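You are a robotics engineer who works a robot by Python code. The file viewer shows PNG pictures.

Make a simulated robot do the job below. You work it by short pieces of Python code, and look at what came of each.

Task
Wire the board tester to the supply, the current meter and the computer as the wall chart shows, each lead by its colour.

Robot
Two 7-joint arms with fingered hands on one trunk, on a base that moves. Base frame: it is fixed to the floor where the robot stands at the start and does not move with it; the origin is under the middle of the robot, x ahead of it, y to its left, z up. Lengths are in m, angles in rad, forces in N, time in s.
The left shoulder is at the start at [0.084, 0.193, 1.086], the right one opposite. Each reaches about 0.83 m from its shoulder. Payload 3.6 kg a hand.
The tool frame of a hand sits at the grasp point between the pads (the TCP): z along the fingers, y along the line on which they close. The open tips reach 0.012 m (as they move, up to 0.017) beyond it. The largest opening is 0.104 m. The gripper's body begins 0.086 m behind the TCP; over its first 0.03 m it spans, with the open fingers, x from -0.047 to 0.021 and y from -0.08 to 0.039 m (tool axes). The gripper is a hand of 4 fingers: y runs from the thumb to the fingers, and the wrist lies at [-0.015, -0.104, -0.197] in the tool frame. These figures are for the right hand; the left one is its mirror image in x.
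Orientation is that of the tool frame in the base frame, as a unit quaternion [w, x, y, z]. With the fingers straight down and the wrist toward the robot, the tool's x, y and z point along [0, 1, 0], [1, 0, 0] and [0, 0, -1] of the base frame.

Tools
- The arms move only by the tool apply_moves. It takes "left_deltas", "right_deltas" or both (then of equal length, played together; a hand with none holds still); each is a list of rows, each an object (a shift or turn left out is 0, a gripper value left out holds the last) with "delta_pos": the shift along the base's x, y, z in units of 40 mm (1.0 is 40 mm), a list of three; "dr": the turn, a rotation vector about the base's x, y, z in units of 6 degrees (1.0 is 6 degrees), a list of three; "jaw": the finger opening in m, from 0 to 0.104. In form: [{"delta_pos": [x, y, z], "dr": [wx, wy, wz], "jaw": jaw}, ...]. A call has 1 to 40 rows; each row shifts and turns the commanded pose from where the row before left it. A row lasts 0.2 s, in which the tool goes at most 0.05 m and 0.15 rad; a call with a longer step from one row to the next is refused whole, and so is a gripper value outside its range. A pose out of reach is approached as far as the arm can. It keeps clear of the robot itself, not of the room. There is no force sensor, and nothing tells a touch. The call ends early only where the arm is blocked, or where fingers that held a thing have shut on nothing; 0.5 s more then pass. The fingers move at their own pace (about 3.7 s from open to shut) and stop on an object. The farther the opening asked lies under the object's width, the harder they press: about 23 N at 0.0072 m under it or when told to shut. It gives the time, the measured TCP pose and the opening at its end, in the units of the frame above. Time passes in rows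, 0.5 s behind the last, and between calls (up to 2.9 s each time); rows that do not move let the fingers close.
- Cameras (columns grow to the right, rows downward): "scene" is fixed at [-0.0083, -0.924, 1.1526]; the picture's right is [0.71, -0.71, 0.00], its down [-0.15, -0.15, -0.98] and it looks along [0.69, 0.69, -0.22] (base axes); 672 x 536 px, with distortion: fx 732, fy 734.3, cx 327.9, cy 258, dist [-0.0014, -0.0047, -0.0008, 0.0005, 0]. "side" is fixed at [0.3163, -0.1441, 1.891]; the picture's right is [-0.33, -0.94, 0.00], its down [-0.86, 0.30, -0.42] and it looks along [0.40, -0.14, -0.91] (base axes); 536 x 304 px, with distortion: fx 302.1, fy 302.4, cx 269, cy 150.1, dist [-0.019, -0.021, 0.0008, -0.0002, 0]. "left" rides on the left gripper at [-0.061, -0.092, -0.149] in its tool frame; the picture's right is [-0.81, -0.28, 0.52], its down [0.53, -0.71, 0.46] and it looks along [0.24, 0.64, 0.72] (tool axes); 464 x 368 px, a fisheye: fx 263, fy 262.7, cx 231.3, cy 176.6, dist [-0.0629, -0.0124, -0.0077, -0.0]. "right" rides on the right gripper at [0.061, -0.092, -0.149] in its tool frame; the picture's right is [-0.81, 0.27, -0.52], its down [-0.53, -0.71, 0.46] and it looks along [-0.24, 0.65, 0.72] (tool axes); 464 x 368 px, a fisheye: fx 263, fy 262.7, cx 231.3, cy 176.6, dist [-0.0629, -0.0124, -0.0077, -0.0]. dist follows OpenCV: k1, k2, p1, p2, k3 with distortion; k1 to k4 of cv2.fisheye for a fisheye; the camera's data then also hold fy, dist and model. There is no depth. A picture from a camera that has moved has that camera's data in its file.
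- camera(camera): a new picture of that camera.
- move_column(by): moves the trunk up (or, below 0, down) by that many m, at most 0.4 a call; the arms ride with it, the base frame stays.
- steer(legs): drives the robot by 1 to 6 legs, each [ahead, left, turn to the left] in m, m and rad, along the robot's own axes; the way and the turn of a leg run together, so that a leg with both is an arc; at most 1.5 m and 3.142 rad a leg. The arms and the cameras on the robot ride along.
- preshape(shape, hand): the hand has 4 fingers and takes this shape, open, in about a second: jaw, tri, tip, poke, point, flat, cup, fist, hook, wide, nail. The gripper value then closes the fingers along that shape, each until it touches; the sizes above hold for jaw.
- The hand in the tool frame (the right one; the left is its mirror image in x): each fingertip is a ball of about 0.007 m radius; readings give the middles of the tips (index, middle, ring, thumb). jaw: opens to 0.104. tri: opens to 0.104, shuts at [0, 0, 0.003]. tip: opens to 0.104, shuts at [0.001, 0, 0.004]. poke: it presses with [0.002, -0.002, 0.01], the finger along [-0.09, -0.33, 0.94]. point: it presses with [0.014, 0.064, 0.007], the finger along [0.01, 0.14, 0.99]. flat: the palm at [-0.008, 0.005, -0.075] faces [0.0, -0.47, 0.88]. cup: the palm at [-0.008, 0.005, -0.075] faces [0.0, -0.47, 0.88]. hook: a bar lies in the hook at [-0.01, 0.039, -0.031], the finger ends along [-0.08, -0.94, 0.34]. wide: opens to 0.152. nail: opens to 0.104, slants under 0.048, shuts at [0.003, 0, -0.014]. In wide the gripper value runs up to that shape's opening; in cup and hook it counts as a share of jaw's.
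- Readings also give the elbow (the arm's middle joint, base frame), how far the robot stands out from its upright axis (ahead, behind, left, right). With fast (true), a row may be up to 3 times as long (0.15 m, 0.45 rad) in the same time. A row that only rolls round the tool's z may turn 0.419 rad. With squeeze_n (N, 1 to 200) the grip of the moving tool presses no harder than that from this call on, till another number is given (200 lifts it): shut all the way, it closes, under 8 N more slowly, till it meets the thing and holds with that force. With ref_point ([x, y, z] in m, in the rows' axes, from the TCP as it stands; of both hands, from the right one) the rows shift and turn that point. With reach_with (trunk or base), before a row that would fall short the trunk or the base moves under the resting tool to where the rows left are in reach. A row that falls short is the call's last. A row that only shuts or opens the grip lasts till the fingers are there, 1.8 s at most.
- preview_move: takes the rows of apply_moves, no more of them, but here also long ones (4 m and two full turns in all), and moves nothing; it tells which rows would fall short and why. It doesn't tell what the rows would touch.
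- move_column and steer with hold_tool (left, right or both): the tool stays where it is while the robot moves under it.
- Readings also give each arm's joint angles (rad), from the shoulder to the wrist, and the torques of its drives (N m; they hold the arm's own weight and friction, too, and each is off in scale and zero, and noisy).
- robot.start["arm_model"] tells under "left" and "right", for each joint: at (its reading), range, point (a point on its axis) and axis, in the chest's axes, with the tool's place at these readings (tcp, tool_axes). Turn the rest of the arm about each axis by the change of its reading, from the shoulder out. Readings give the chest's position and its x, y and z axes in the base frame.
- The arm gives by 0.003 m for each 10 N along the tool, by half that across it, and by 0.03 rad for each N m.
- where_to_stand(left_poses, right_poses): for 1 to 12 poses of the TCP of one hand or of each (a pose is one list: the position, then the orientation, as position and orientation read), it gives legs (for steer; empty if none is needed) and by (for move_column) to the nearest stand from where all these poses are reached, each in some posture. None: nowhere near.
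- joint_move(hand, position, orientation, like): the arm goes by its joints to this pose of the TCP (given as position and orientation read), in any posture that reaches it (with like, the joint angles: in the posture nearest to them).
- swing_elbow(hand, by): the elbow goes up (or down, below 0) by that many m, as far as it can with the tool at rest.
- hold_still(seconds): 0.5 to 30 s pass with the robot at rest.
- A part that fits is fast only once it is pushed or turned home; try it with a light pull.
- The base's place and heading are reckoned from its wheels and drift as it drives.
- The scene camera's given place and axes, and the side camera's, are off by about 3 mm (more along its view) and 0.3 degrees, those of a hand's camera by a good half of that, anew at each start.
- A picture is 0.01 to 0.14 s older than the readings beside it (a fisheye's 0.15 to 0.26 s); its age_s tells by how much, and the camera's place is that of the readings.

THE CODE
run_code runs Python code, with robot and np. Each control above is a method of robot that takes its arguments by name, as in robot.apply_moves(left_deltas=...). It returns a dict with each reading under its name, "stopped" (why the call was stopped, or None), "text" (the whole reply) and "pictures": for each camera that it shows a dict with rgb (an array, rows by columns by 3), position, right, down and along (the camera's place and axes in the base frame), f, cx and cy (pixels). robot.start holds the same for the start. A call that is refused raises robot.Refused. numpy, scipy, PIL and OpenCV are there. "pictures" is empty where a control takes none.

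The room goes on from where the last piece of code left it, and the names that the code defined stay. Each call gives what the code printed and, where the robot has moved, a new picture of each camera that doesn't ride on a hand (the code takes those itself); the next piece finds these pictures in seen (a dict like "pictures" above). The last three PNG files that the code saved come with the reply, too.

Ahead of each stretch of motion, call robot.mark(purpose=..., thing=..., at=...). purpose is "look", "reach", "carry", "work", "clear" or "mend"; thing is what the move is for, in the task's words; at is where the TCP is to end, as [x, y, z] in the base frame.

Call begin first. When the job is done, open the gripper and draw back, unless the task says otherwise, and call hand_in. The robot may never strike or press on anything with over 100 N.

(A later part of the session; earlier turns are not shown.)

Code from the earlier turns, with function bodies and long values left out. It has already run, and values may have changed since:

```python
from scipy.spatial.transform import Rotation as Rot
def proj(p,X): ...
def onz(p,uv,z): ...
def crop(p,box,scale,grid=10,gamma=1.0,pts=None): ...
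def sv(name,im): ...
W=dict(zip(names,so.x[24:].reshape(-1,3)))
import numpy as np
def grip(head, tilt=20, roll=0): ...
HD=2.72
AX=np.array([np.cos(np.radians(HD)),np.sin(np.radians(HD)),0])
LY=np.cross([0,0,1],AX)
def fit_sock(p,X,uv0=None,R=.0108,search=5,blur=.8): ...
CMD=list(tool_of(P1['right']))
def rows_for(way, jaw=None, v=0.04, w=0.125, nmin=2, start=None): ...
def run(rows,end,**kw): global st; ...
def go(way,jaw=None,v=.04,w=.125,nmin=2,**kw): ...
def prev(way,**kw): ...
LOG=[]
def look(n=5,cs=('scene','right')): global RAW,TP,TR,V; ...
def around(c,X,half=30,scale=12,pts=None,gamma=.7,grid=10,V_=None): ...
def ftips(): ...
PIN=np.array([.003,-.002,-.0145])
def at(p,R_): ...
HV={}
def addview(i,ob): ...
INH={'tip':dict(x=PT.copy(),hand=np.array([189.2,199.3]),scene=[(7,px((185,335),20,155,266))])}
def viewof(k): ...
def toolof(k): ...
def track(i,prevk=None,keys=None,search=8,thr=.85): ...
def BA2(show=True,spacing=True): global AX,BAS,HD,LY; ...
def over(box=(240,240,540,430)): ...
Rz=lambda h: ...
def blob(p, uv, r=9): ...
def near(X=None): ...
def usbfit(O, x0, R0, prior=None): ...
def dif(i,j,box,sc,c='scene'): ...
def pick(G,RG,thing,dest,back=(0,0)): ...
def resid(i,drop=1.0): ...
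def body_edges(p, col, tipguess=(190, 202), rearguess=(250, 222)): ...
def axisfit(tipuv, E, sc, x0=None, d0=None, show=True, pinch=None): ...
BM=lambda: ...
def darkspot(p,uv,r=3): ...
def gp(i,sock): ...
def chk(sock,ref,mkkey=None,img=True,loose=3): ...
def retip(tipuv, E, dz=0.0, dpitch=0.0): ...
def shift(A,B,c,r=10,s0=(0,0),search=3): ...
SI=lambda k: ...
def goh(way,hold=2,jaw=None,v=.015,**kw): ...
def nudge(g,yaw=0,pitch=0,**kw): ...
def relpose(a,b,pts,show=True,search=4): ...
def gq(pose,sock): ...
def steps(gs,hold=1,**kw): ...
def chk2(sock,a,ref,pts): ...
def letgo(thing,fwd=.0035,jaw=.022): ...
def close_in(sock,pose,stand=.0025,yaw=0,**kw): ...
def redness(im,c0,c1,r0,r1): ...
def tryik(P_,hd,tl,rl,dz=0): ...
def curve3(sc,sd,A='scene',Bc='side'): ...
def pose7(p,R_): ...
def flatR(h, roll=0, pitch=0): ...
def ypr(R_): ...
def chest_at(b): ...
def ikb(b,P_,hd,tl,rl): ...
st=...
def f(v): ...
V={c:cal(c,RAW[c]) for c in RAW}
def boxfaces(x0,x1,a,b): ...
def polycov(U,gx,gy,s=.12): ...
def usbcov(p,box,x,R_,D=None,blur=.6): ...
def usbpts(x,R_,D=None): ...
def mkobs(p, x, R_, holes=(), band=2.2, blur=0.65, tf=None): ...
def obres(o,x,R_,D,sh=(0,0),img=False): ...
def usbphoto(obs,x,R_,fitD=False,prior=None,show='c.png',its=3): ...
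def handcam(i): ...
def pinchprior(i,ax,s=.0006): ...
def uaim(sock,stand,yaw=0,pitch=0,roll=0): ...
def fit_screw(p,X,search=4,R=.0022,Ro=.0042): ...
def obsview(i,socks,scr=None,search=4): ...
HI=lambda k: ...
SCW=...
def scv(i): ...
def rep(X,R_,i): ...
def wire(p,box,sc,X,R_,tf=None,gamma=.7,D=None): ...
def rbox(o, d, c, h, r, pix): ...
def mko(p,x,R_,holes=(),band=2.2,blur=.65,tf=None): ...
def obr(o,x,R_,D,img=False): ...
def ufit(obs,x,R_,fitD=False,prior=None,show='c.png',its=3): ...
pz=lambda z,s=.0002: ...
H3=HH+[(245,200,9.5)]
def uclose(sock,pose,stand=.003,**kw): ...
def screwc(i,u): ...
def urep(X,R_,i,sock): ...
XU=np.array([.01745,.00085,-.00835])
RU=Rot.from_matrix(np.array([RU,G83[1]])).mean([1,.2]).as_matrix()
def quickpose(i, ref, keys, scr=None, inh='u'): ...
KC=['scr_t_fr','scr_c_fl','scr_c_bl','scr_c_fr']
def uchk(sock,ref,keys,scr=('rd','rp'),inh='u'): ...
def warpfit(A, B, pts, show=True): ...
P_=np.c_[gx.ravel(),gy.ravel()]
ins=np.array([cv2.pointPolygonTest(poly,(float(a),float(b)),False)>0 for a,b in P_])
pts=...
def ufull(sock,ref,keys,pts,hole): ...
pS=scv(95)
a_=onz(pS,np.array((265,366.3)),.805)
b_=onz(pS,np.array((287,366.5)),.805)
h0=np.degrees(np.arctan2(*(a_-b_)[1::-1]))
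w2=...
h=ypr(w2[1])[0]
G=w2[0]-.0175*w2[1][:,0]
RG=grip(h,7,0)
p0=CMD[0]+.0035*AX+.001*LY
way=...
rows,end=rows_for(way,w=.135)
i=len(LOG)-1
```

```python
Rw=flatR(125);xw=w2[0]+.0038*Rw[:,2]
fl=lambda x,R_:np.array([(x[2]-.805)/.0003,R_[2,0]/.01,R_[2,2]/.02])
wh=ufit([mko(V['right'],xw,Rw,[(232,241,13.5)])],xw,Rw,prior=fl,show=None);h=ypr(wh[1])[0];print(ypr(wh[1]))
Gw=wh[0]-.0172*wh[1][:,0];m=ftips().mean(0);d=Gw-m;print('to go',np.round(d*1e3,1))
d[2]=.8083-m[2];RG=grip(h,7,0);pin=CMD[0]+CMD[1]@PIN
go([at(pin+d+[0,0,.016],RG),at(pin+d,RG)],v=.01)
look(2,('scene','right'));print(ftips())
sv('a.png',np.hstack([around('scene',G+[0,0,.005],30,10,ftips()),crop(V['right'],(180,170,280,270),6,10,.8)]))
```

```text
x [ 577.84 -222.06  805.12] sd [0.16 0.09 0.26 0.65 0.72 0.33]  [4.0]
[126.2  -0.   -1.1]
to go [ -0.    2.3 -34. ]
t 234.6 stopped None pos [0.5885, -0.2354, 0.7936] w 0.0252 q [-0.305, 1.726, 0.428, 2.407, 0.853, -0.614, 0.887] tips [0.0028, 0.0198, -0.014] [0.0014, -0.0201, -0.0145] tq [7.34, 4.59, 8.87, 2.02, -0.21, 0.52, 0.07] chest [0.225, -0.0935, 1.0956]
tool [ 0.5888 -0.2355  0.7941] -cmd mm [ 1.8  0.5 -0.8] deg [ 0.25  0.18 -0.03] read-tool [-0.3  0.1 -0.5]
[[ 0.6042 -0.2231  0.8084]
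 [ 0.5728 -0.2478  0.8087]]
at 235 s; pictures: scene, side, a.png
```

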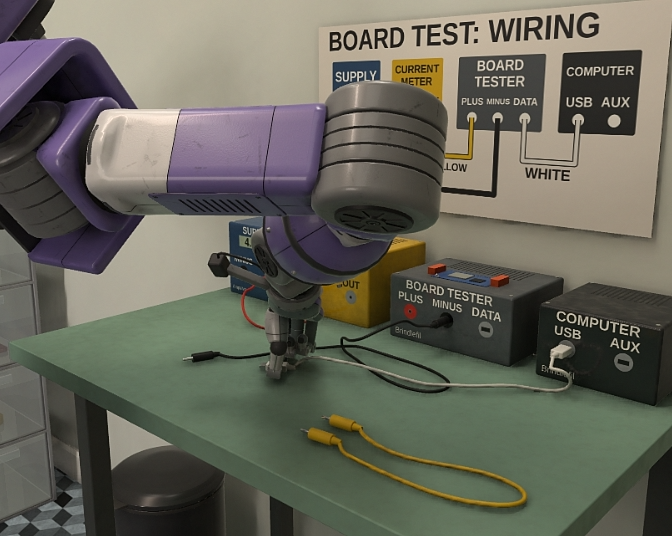

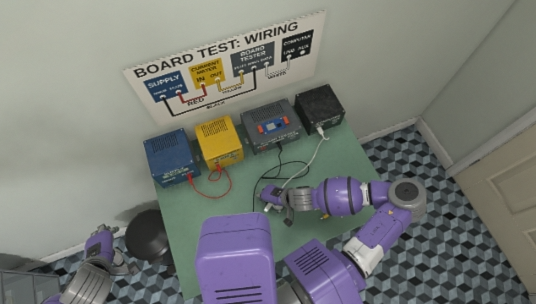

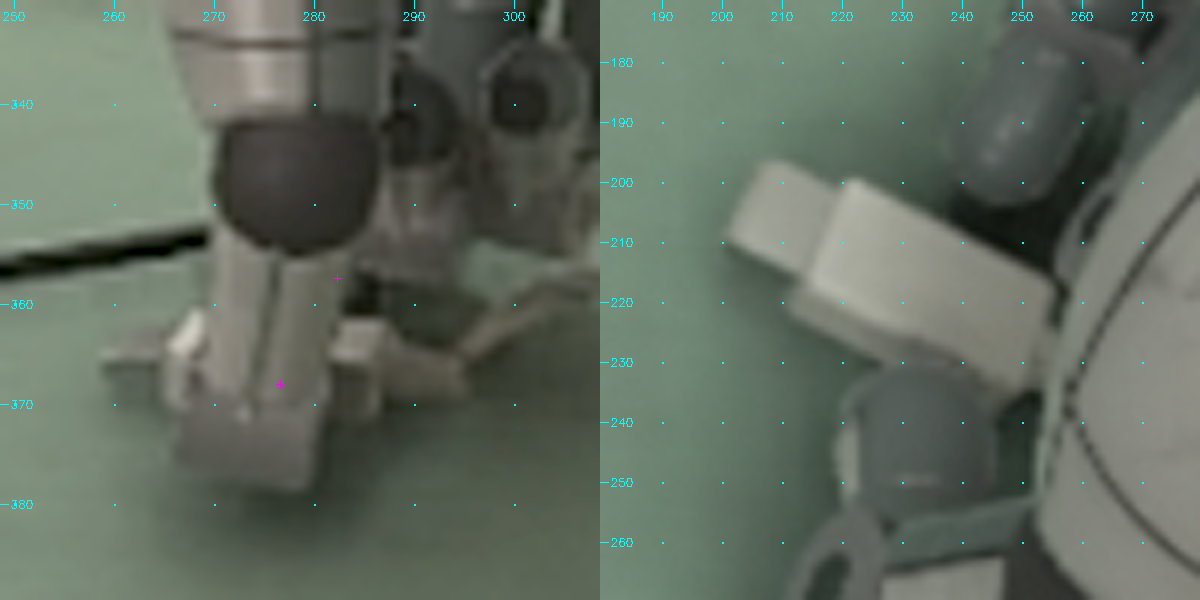

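```python
run([dict(delta_pos=[0,0,-.0007/.04]),dict(jaw=0.0)],[CMD[0]+[0,0,-.0007],CMD[1]],squeeze_n=6)
robot.mark(purpose='carry',thing='white lead',at=(W['t_data']-.055*AX+[0,0,-.012]).tolist())
run([dict(delta_pos=[0,0,.2]),dict(delta_pos=[.03,0,.2]),dict(delta_pos=[.08,0,.2])],[CMD[0]+[.0044,0,.024],CMD[1]])
look(6,('scene','right'));i=len(LOG)-1;print(i,ftips())
sv('a.png',np.hstack([around('scene',G+[0,0,.025],30,10,ftips()),crop(V['right'],(180,170,280,270),6,10,.8)]))
XU1,RU1=XU.copy(),RU.copy();RU=RG.T@flatR(h);XU=PIN+[0,.002,.003]+.0172*RU[:,0]
g_=ufit([mko(handcam(i),XU,RU,H3,band=3.5)],XU,RU,show='c.png');XU,RU=g_[:2];print(np.round(RU,3),(XU-.0172*RU[:,0])*1e3)
```

```text
t 236.1 stopped None pos [0.5888, -0.2347, 0.7936] w 0.0122 q [-0.311, 1.728, 0.428, 2.405, 0.846, -0.613, 0.894] tips [0.0034, 0.0123, -0.0135] [0.0026, -0.0154, -0.015] tq [7.31, 4.12, 8.54, 2.37, -0.17, 0.46, 0.08] chest [0.225, -0.0935, 1.0956]
t 237.1 stopped None pos [0.5919, -0.2348, 0.8189] w 0.0118 q [-0.201, 1.696, 0.433, 2.424, 0.997, -0.679, 0.791] tips [0.0034, 0.0123, -0.0135] [0.0026, -0.0154, -0.015] tq [7.28, 5.41, 9.0, 1.59, -0.14, 0.59, 0.03] chest [0.225, -0.0935, 1.0956]
tool [ 0.5928 -0.234   0.8176] -cmd mm [ 1.4  2.1 -0.6] deg [ 0.34  0.12 -0.12] read-tool [-0.9 -0.8  1.3]
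98 [[ 0.6017 -0.2255  0.8314]
 [ 0.5799 -0.2426  0.8328]]
x [19.33 -0.16 -9.97] sd [0.07 0.11 0.16 0.89 0.72 0.54]  [4.0]
[[ 0.993  0.113 -0.043]
 [ 0.04   0.027  0.999]
 [ 0.114 -0.993  0.022]] [  2.2521  -0.8486 -11.9223]
at 237 s; pictures: scene, side, a.png, c.png
```

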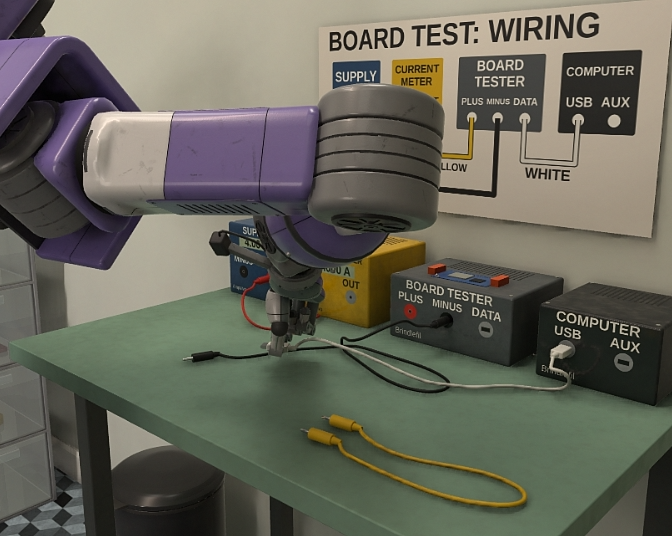

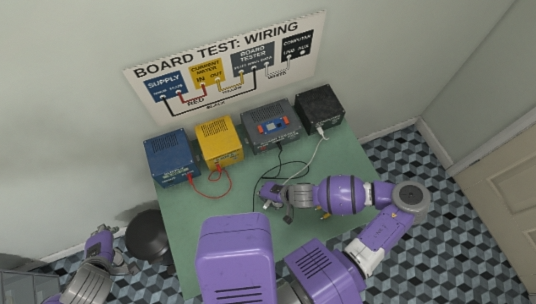

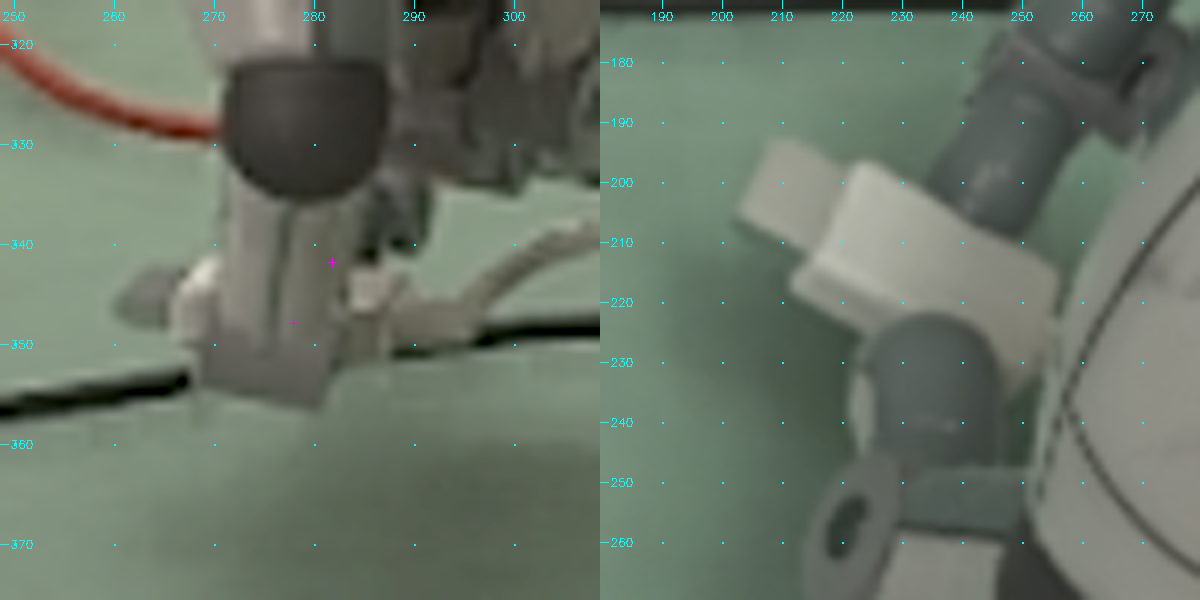

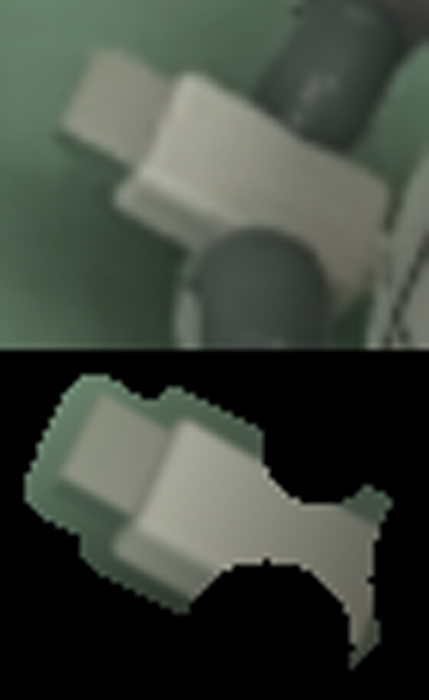

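```python
pA,RA=uaim('t_data',.05)
way=[at((.625,-.265,.875),grip(105,7,0)),at((.69,-.35,.888),grip(50,7,0)),(pA+[-.004,.003,.02],Rz(.08)@RA),(pA+[0,0,.001],RA)]
t=prev(way+[uaim('t_data',-.02)],w=.125)
if 'every row is in reach' in t:
    rows,end=rows_for(way,v=.03,w=.125);run(rows+[dict(delta_pos=[0,0,0])]*2,end,squeeze_n=8)
    look(8,('scene','right'));i=len(LOG)-1;print(i)
    sv('a.png',crop(V['scene'],(300,230,660,480),3.4,20,.7))
    sv('b.png',crop(V['right'],(0,0,464,368),2.3,40,.8))
    g_=ufit([mko(handcam(i),XU,RU,H3,band=3)],XU,RU,show='c.png');print(np.round(g_[1],3),(g_[0]-.0172*g_[1][:,0])*1e3)
```

```text
21 every row is in reach
right fingertips at the last pose, as now bent (base frame): [[0.799, -0.419, 0.846], [0.781, -0.405, 0.888], [0.764, -0.404, 0.893], [0.796, -0.393, 0.846]]
t 241.4 stopped None pos [0.7267, -0.4119, 0.8318] w 0.0106 q [-0.464, 2.15, 0.66, 1.864, 1.215, -1.532, 2.576] tips [0.0031, 0.0113, -0.0131] [0.0026, -0.0154, -0.015] tq [12.42, 3.77, 8.76, -0.85, -0.58, -0.46, 0.03] chest [0.2237, -0.093, 1.0962]
tool [ 0.7288 -0.4114  0.8314] -cmd mm [ 2.7  1.2 -1.8] deg [-0.01 -0.2  -0.  ] read-tool [-2.1 -0.5  0.4]
99
x [18.89 -0.06 -9.32] sd [0.12 0.19 0.27 1.37 0.64 0.6 ]  [4.0]
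[[ 0.994  0.104 -0.039]
 [ 0.038  0.011  0.999]
 [ 0.104 -0.995  0.007]] [  1.7958  -0.7183 -11.1122]
at 241 s; pictures: scene, side, a.png, b.png, c.png
```

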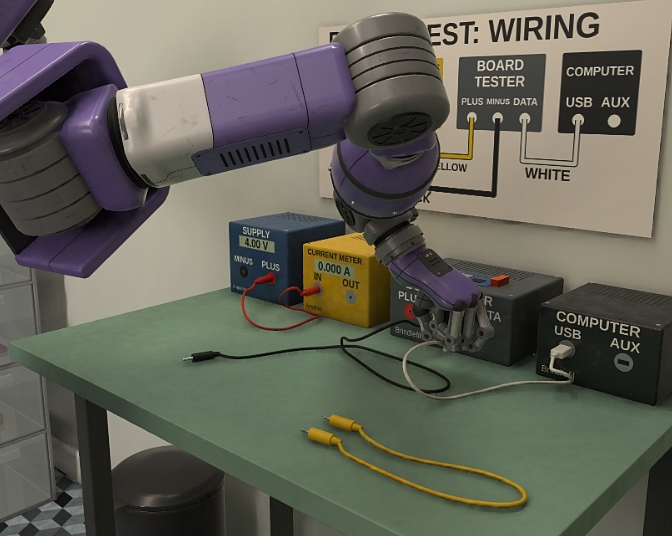

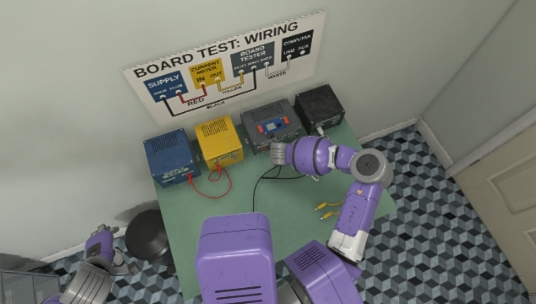

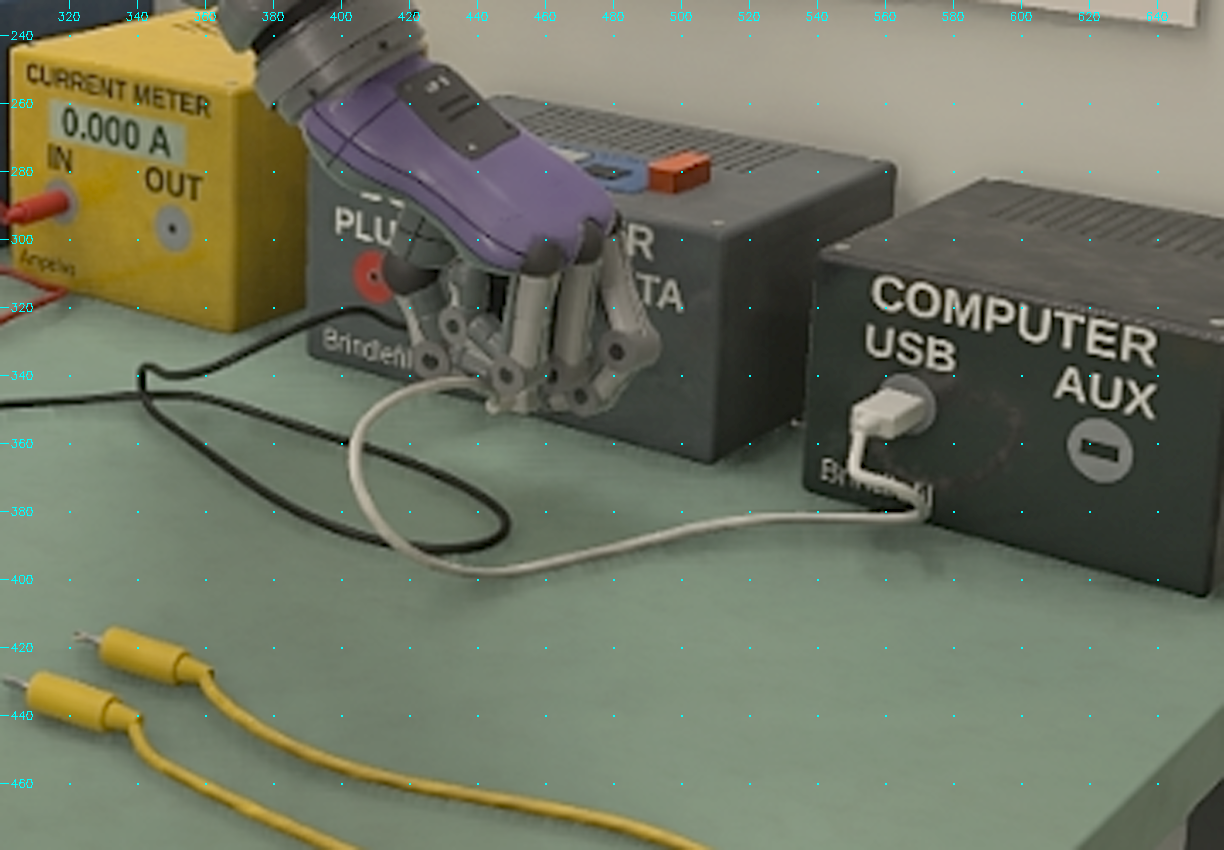

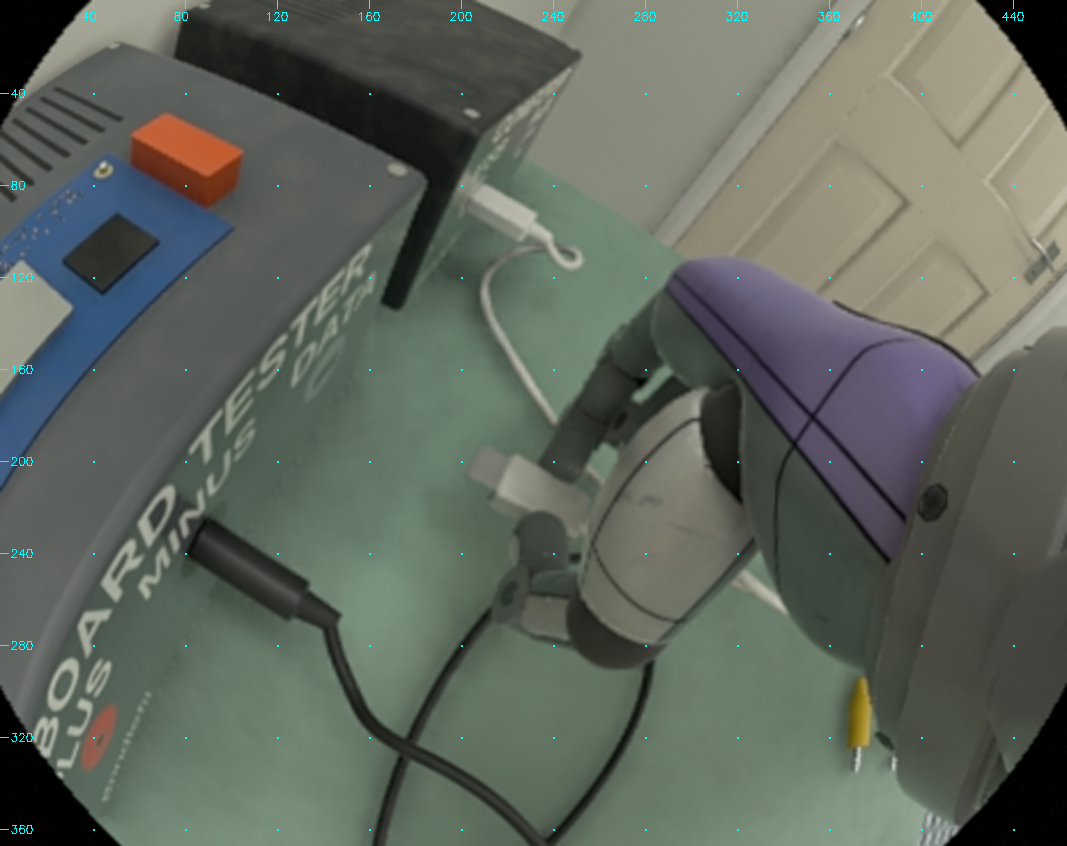

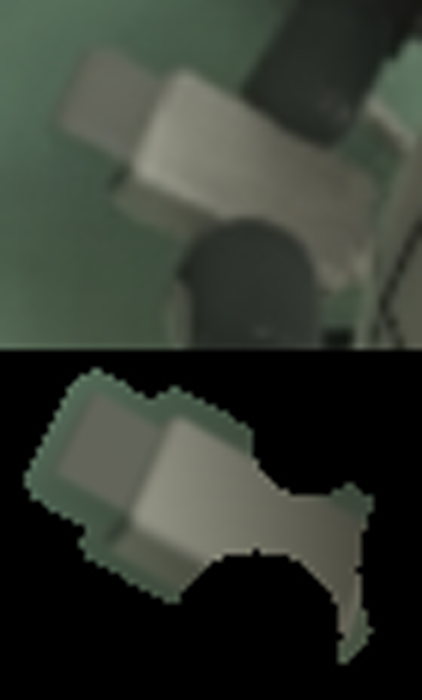

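```python
o=track(99,None,['ring_r','blk','brd_r','chip_r','chip_f']);o.update(obsview(99,['t_data','t_plus'],['scr_t_fr','scr_c_fl','scr_t_br']));addview(99,o)
ps=viewof('scene');tp,tr=toolof(99);SCW[99]={k:screwc(99,proj(ps,tp+tr@INH['u'+k]['x'])) for k in('th','rd','rp','ip')}
print(LOG[87][0]['right_fingertips'],st['right_fingertips'])
BA2(False);print(resid(99));ps=viewof('scene');tp,tr=toolof(99)
print({k:np.round(proj(ps,tp+tr@INH['u'+k]['x'])-u,2).tolist() for k,u in SCW[99].items()})
urep(XU,RU,99,'t_data');urep(*g_[:2],99,'t_data');warpfit(HI(98),HI(99),P_[ins])
addview(98,obsview(98,['m_out','s_minus'],['scr_m_fr']));BA2(False);print(resid(98))
g98=ufit([mko(handcam(98),XU,RU,H3),mko(scv(98),XU,RU,[(276,343,7),(276,351,8.5),(292,347,4),(284,339,4),(262,354,4.5)],tf=toolof(98),blur=.6)],XU,RU,show='c.png');urep(*g98[:2],99,'t_data')
sv('a.png',np.hstack([wire(scv(98),(255,332,295,362),15,*g98[:2],toolof(98)),wire(scv(99),(435,328,475,358),15,*g98[:2],toolof(99))]))
```

```text
99 {'t_data': [-2.9, -1.3], 't_plus': [-2.9, -2.3], 'scr_t_fr': [-3.2, -1.4], 'scr_c_fl': [-2.6, -1.2]}
[[0.0023, 0.0127, -0.0142], [-0.0093, -0.003, -0.0585], [-0.0255, -0.0041, -0.0651], [0.0017, -0.0138, -0.0148]] [[0.0031, 0.0113, -0.0131], [-0.0082, -0.0032, -0.0579], [-0.0252, -0.0045, -0.0648], [0.0026, -0.0154, -0.015]]
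{'ring_r': [-0.0, -0.0], 'blk': [0.1, -0.1], 'brd_r': [-0.3, -0.2], 'chip_r': [0.1, 0.0], 't_data': [0.1, 0.0], 't_plus': [-0.0, 0.1], 'scr_t_fr': [0.1, 0.1], 'scr_c_fl': [0.0, 0.1]}
{'th': [-0.03, 0.4], 'rd': [-0.01, 0.2], 'rp': [-0.11, 0.19], 'ip': [0.26, 0.21]}
  tip in tool [27.96  0.19 -8.98] pinch [  4.44  -0.76 -11.67] ypr [2.8 0.2 0. ] sock-tip [49.39 -0.86  0.5 ]
  tip in tool [27.54  0.27 -8.41] pinch [  3.98  -0.63 -10.88] ypr [ 2.9  0.7 -0.8] sock-tip [49.75 -0.75  1.12]
centre [233. 213.] shift [0.09 0.59] rot deg -0.3
98 {'m_out': [1.2, -1.1]}
{'m_out': [-0.3, 0.1]}
x [ 19.13  -0.45 -10.32] sd [0.06 0.09 0.12 0.82 0.68 0.52]  [4.0, 7.2]
  tip in tool [27.76 -0.05 -9.31] pinch [  4.25  -1.13 -12.07] ypr [2.5 0.  0.2] sock-tip [49.69 -1.09  0.27]
at 241 s; pictures: c.png, a.png
```

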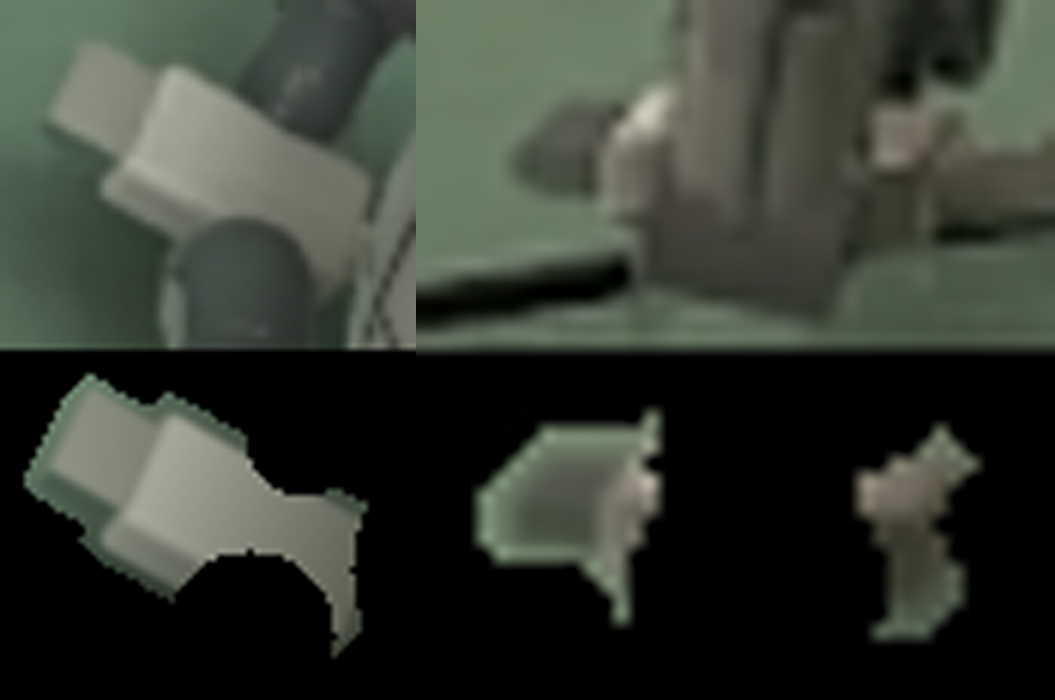

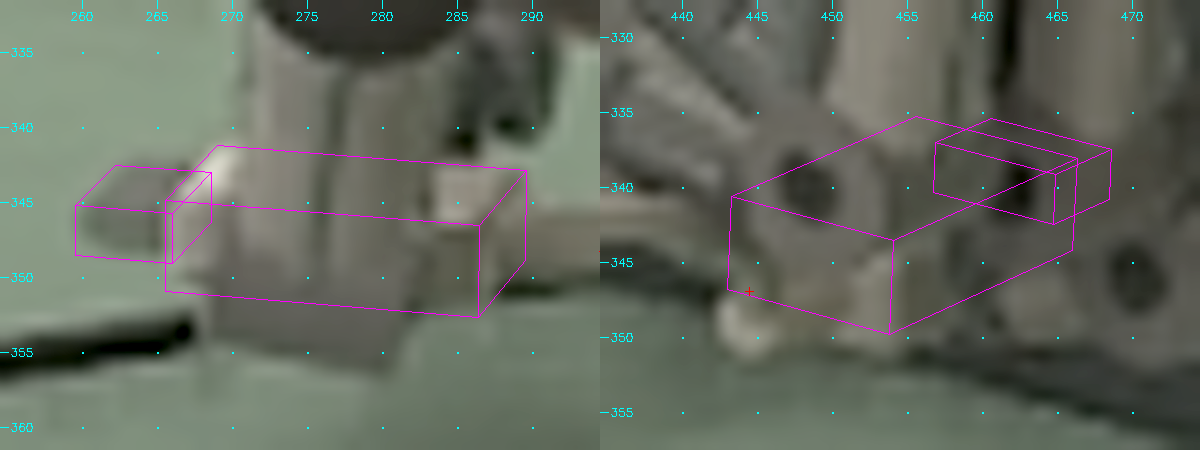

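```python
tp,tr=toolof(99)
pr=lambda x,R_:np.r_[(proj(ps,tp+tr@(x-.037*R_[:,0]))-[444.3,349.0])/[.6,.4],(proj(ps,tp+tr@(x+R_@[-.028,-.0041,.008]))-[454.3,351.3])/[.7,.35]]
g99=ufit([mko(handcam(99),*g_[:2],H3)],*g_[:2],prior=pr,show=None);urep(*g99[:2],99,'t_data');print(np.round(pr(*g99[:2]),1))
XU=.6*g99[0]+.4*(g98[0]+[0,-.0002,.0004]);RU=Rot.from_matrix(np.array([g99[1],g98[1]])).mean([.7,.3]).as_matrix();urep(XU,RU,99,'t_data')
robot.mark(purpose='work',thing='white lead into tester DATA',at=uaim('t_data',-.009)[0].tolist())
uclose('t_data',toolof(99),v=.014)
look(8,('scene','right'));i=len(LOG)-1;print(i)
sv('a.png',crop(V['right'],(0,0,464,368),2.3,40,.7))
sv('b.png',crop(V['scene'],(430,290,530,370),11,10,.6))
warpfit(HI(99),HI(i),P_[ins])
```

```text
x [18.68  0.24 -8.81] sd [0.1  0.16 0.22 1.32 0.51 0.49]  [4.0]
  tip in tool [27.33  0.65 -7.96] pinch [  3.77  -0.46 -10.26] ypr [ 2.4  1.1 -0.9] sock-tip [49.93 -0.34  1.63]
[ 0.8 -0.5 -0.1  0.1]
  tip in tool [27.51  0.29 -8.36] pinch [  3.96  -0.81 -10.8 ] ypr [ 2.5  0.8 -0.6] sock-tip [49.82 -0.72  1.23]
t 242.9 stopped None pos [0.775, -0.4102, 0.8352] w 0.0106 q [-0.532, 2.255, 0.698, 1.641, 1.281, -1.464, 2.45] tips [0.0031, 0.0113, -0.0131] [0.0026, -0.0154, -0.015] tq [13.8, 3.11, 8.58, -1.4, -0.58, -0.4, 0.07] chest [0.2238, -0.093, 1.0962]
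tool [ 0.7748 -0.4105  0.834 ] -cmd mm [ 2.   0.6 -0.9] deg [-0.12 -0.41  0.09] read-tool [0.2 0.3 1.2]
100
centre [233. 213.] shift [-0.12  0.42] rot deg 0.3
at 243 s; pictures: scene, side, a.png, b.png
```

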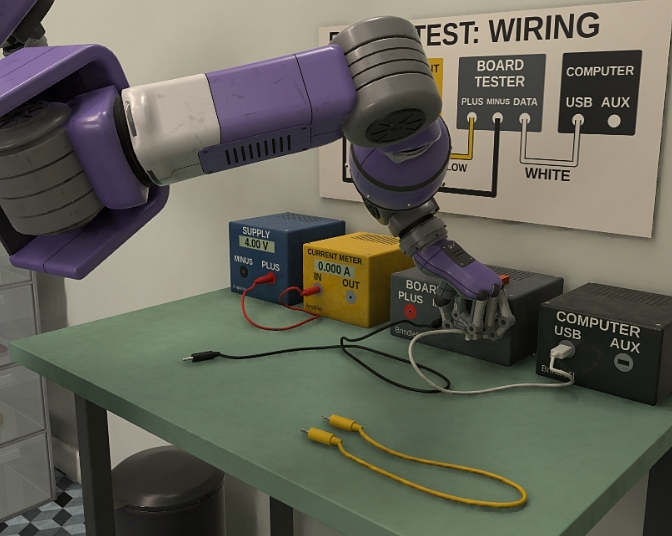

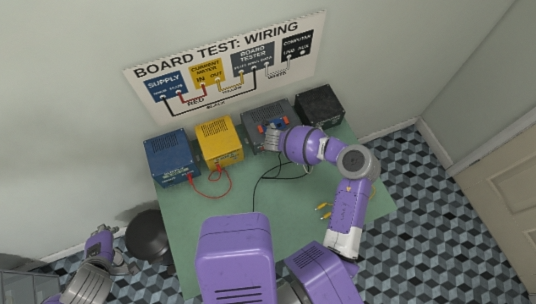

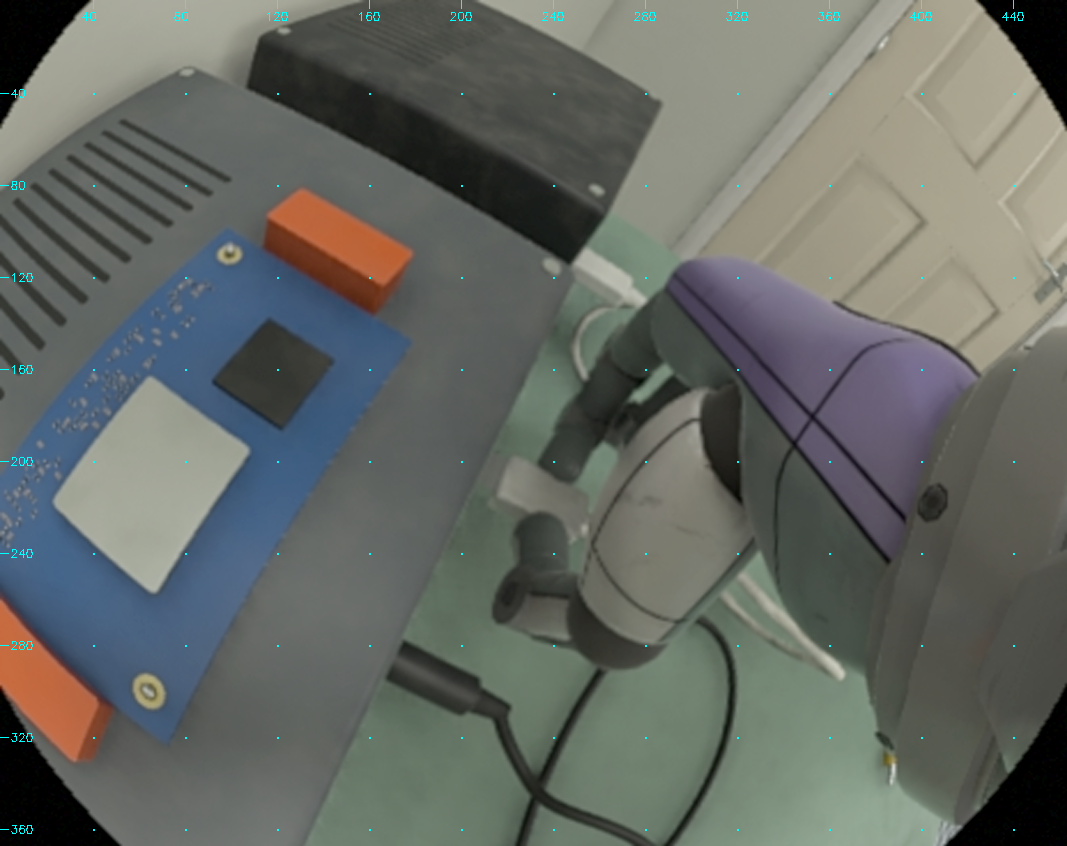

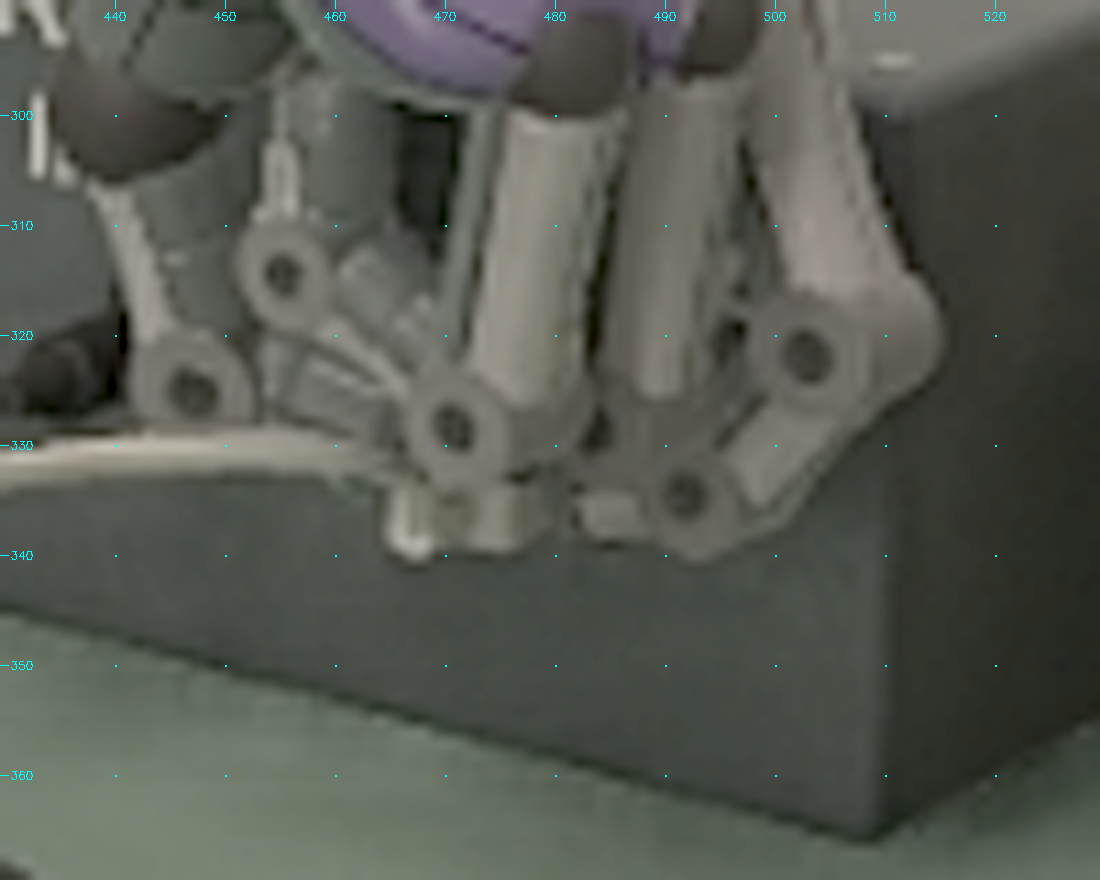

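```python
KT=['ring_l','ring_r','blk','brd_l','brd_r','chip_f','chip_r','scr_t_fr','scr_c_fl']
o=track(100,None,KT[:7]);o.update(obsview(100,[],['scr_t_fr','scr_c_fl','scr_c_bl']));addview(100,o)
ps=viewof('scene');SCW[100]={k:screwc(100,u) for k,u in dict(th=(447.2,325),rd=(455.2,314.2),rp=(470.8,328.6),ip=(503,322)).items()}
for k in('rd','rp'): INH['u'+k]['scene']+=[(99,SCW[99][k]),(100,SCW[100][k])]
BA2(False);print(resid(100));ps=viewof('scene');tp,tr=toolof(100)
for j in(99,100): print({k:np.round(proj(ps,toolof(j)[0]+toolof(j)[1]@INH['u'+k]['x'])-u,2).tolist() for k,u in SCW[j].items()})
urep(XU,RU,100,'t_data');urep(*g99[:2],100,'t_data');urep(*g98[:2],100,'t_data')
print('slot in scene',fit_sock(scv(84),W['t_data'])[0]-proj(ps,W['t_data']))
sv('a.png',np.hstack([wire(scv(100),(458,318,498,348),15,XU,RU,toolof(100)),wire(scv(84),(458,318,498,348),15,XU,RU,(tp+.003*AX,tr))]))
```

```text
100 {'scr_t_fr': [-0.4, -0.5], 'scr_c_fl': [-0.4, -0.1], 'scr_c_bl': [0.3, 0.2]}
{'ring_l': [0.2, 0.2], 'blk': [0.0, -0.0], 'brd_l': [-0.2, -0.5], 'brd_r': [-0.2, -0.2], 'chip_f': [0.2, 0.2], 'chip_r': [0.0, 0.0], 'scr_t_fr': [-0.0, 0.2], 'scr_c_fl': [0.0, 0.1], 'scr_c_bl': [0.0, -0.1]}
{'th': [-0.03, 0.27], 'rd': [-0.02, -0.0], 'rp': [-0.07, -0.01], 'ip': [0.26, 0.08]}
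{'th': [0.37, 0.3], 'rd': [0.01, 0.35], 'rp': [-0.06, 0.32], 'ip': [-0.64, 0.45]}
  tip in tool [27.51  0.29 -8.36] pinch [  3.96  -0.81 -10.8 ] ypr [ 3.1  0.2 -0.2] sock-tip [ 2.05 -0.12 -1.1 ]
  tip in tool [27.33  0.65 -7.96] pinch [  3.77  -0.46 -10.26] ypr [ 3.1  0.6 -0.6] sock-tip [ 2.16  0.25 -0.7 ]
  tip in tool [27.76 -0.05 -9.31] pinch [  4.25  -1.13 -12.07] ypr [ 3.1 -0.6  0.6] sock-tip [ 1.91 -0.49 -2.06]
slot in scene [-0.1523 -0.0385]
at 243 s; pictures: a.png
```

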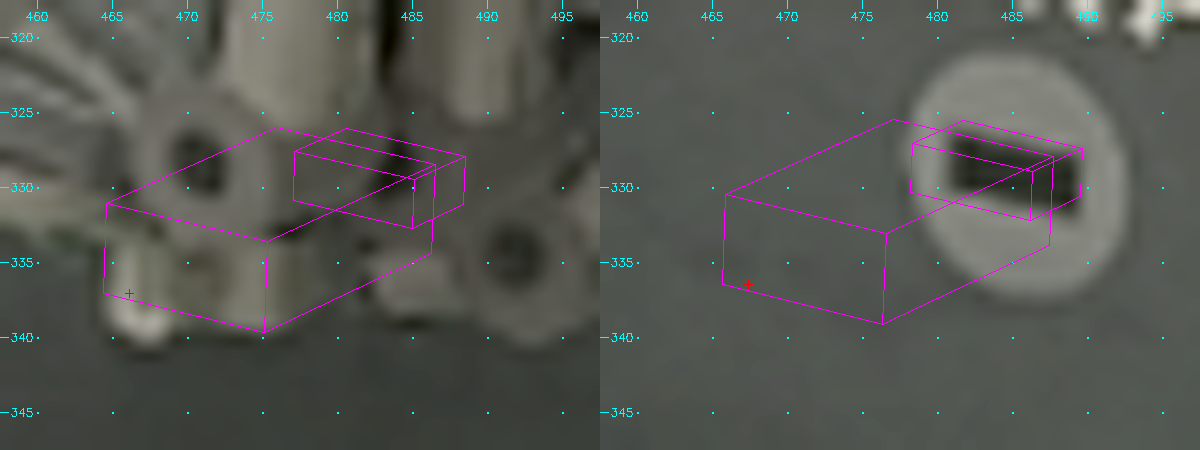

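```python
XU,RU=g99[:2]
steps([[.0006,.0002,-.0007],[.0016,0,0],[.0024,.0004,0],[.0026,.0005,0]],hold=2)
KT=list(HV[100]['ob']);ptsT=[(tuple(HV[100]['ob'][k][0]),W[k][2]) for k in KT]
Pq=ufull('t_data',100,KT,ptsT,None)
```

```text
t 244.5 stopped None pos [0.7792, -0.4098, 0.8327] w 0.0107 q [-0.546, 2.271, 0.703, 1.609, 1.288, -1.456, 2.44] tips [0.0047, 0.012, -0.0132] [0.0006, -0.0139, -0.0147] tq [16.03, 3.54, 10.43, -1.95, -1.19, 0.58, 0.2] chest [0.2232, -0.0931, 1.0962]
tool [ 0.7796 -0.4112  0.8332] -cmd mm [-0.3 -1.6 -1. ] deg [-0.37 -0.29 -0.02] read-tool [-0.4  1.4 -0.5]
101
['ring_l', 'blk', 'brd_l', 'brd_r', 'chip_f', 'chip_r', 'scr_t_fr', 'scr_c_fl', 'scr_c_bl'] [ 1.   1.6 -0.9 -0.8 -0.8 -2.  -0.9 -1.8  1.2  1.2 -0.2 -0.4  0.9  1.6 -0.   1.4 -0.4 -0.2 -0.2  0.8 -0.3  0.8 -0.3  0.2  0.3 -0.4  0.  -0.1  1.
  0.1 -0.1  1.3 -0.4  1.2]
  tip in tool [27.33  0.65 -7.96] pinch [  3.77  -0.46 -10.26] ypr [ 2.9  0.5 -0.7] sock-tip [-2.88  0.62  0.96]
push force est [4.7 2.1 0.9]
in-hand shift [([1.5, 2.71], np.float64(0.94)), ([3.4, 3.88], np.float64(0.9)), ([3.58, 1.34], np.float64(1.0))]
centre [233. 213.] shift [1.73 1.47] rot deg -6.6
9 pts, median res 0.05
  tip in tool [27.33  0.65 -7.96] pinch [  3.77  -0.46 -10.26] ypr [ 2.9  0.5 -0.6] sock-tip [-2.87  0.56  0.93]
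[array([2.29, 0.31]), array([2.24, 0.25])]
at 245 s; pictures: scene, side, a.png, b.png
```

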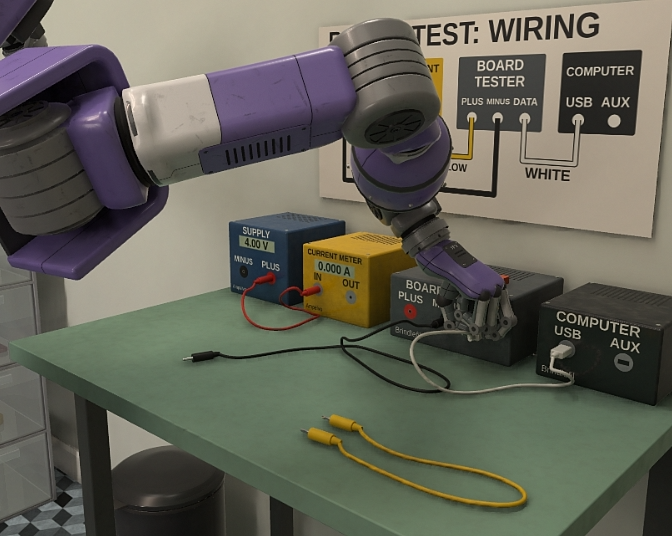

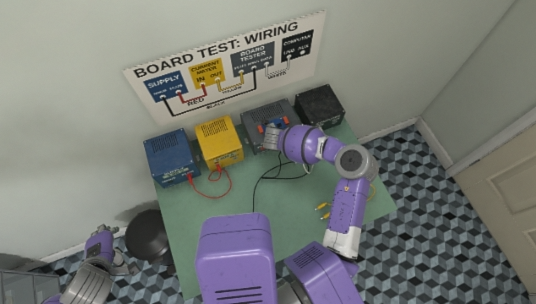

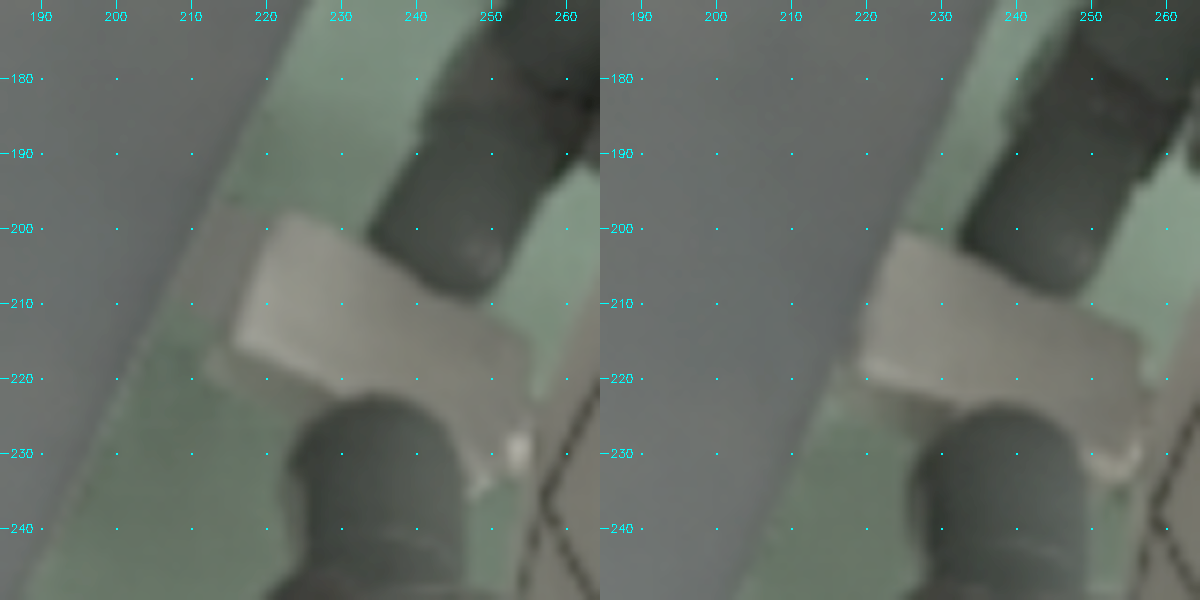

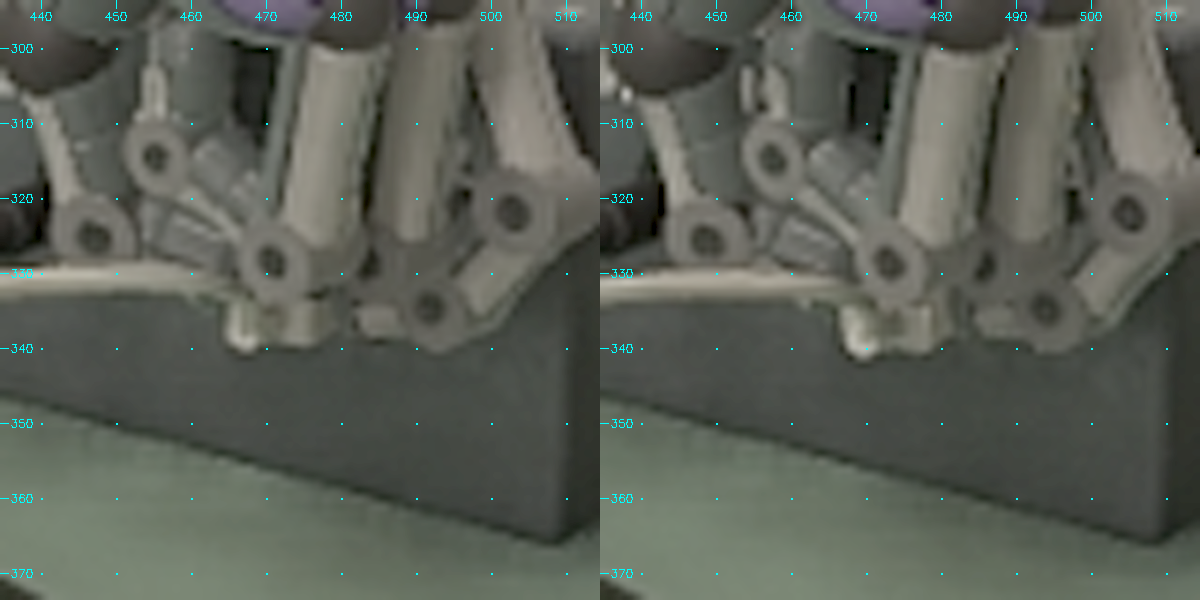

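```python
look(16);i=len(LOG)-1;print(i)
HH2=[(239.5,235.5,14),(277,222,21.5),(244,200,9.5),(-142,37,400)]
g1=ufit([mko(handcam(100),XU,RU,[(236,234,14),(277,222,21.5),(245,200,9.5),(-151.5,33,400)])],XU,RU,prior=pz(-.0103),show='b.png');urep(*g1[:2],100,'t_data')
R0_=Rot.from_rotvec([0,0,-.09]).as_matrix()@RU;x0=XU+[-.0015,-.0015,0]
g2=ufit([mko(handcam(i),x0,R0_,HH2)],x0,R0_,prior=pz(-.0103),show='c.png');urep(*g2[:2],Pq,'t_data')
sv('a.png',np.hstack([wire(handcam(100),(205,188,265,243),10,*g1[:2],gamma=.5),wire(handcam(i),(205,188,265,243),10,*g2[:2],gamma=.5)]))
print(shift(SI(100),SI(i),(470,337),5))
```

```text
tool [ 0.7796 -0.4112  0.8332] -cmd mm [-0.3 -1.6 -1. ] deg [-0.37 -0.29 -0.02] read-tool [-0.4  1.4 -0.5]
102
x [18.83 -0.24 -9.04] sd [0.22 0.17 0.28 1.5  0.93 0.59]  [4.2]
  tip in tool [27.5  -0.09 -8.36] pinch [  3.88  -0.49 -10.22] ypr [4.8 1.6 1.5] sock-tip [ 2.07 -0.5  -1.1 ]
x [16.76 -1.65 -8.94] sd [0.15 0.18 0.27 1.18 0.82 0.63]  [4.0]
  tip in tool [25.4  -2.32 -8.18] pinch [  1.86  -0.5  -10.26] ypr [10.   0.9  2.3] sock-tip [-0.79 -2.31  0.98]
(array([2.5134, 0.9332]), np.float64(0.9525983832174681))
at 245 s; pictures: b.png, c.png, a.png
```

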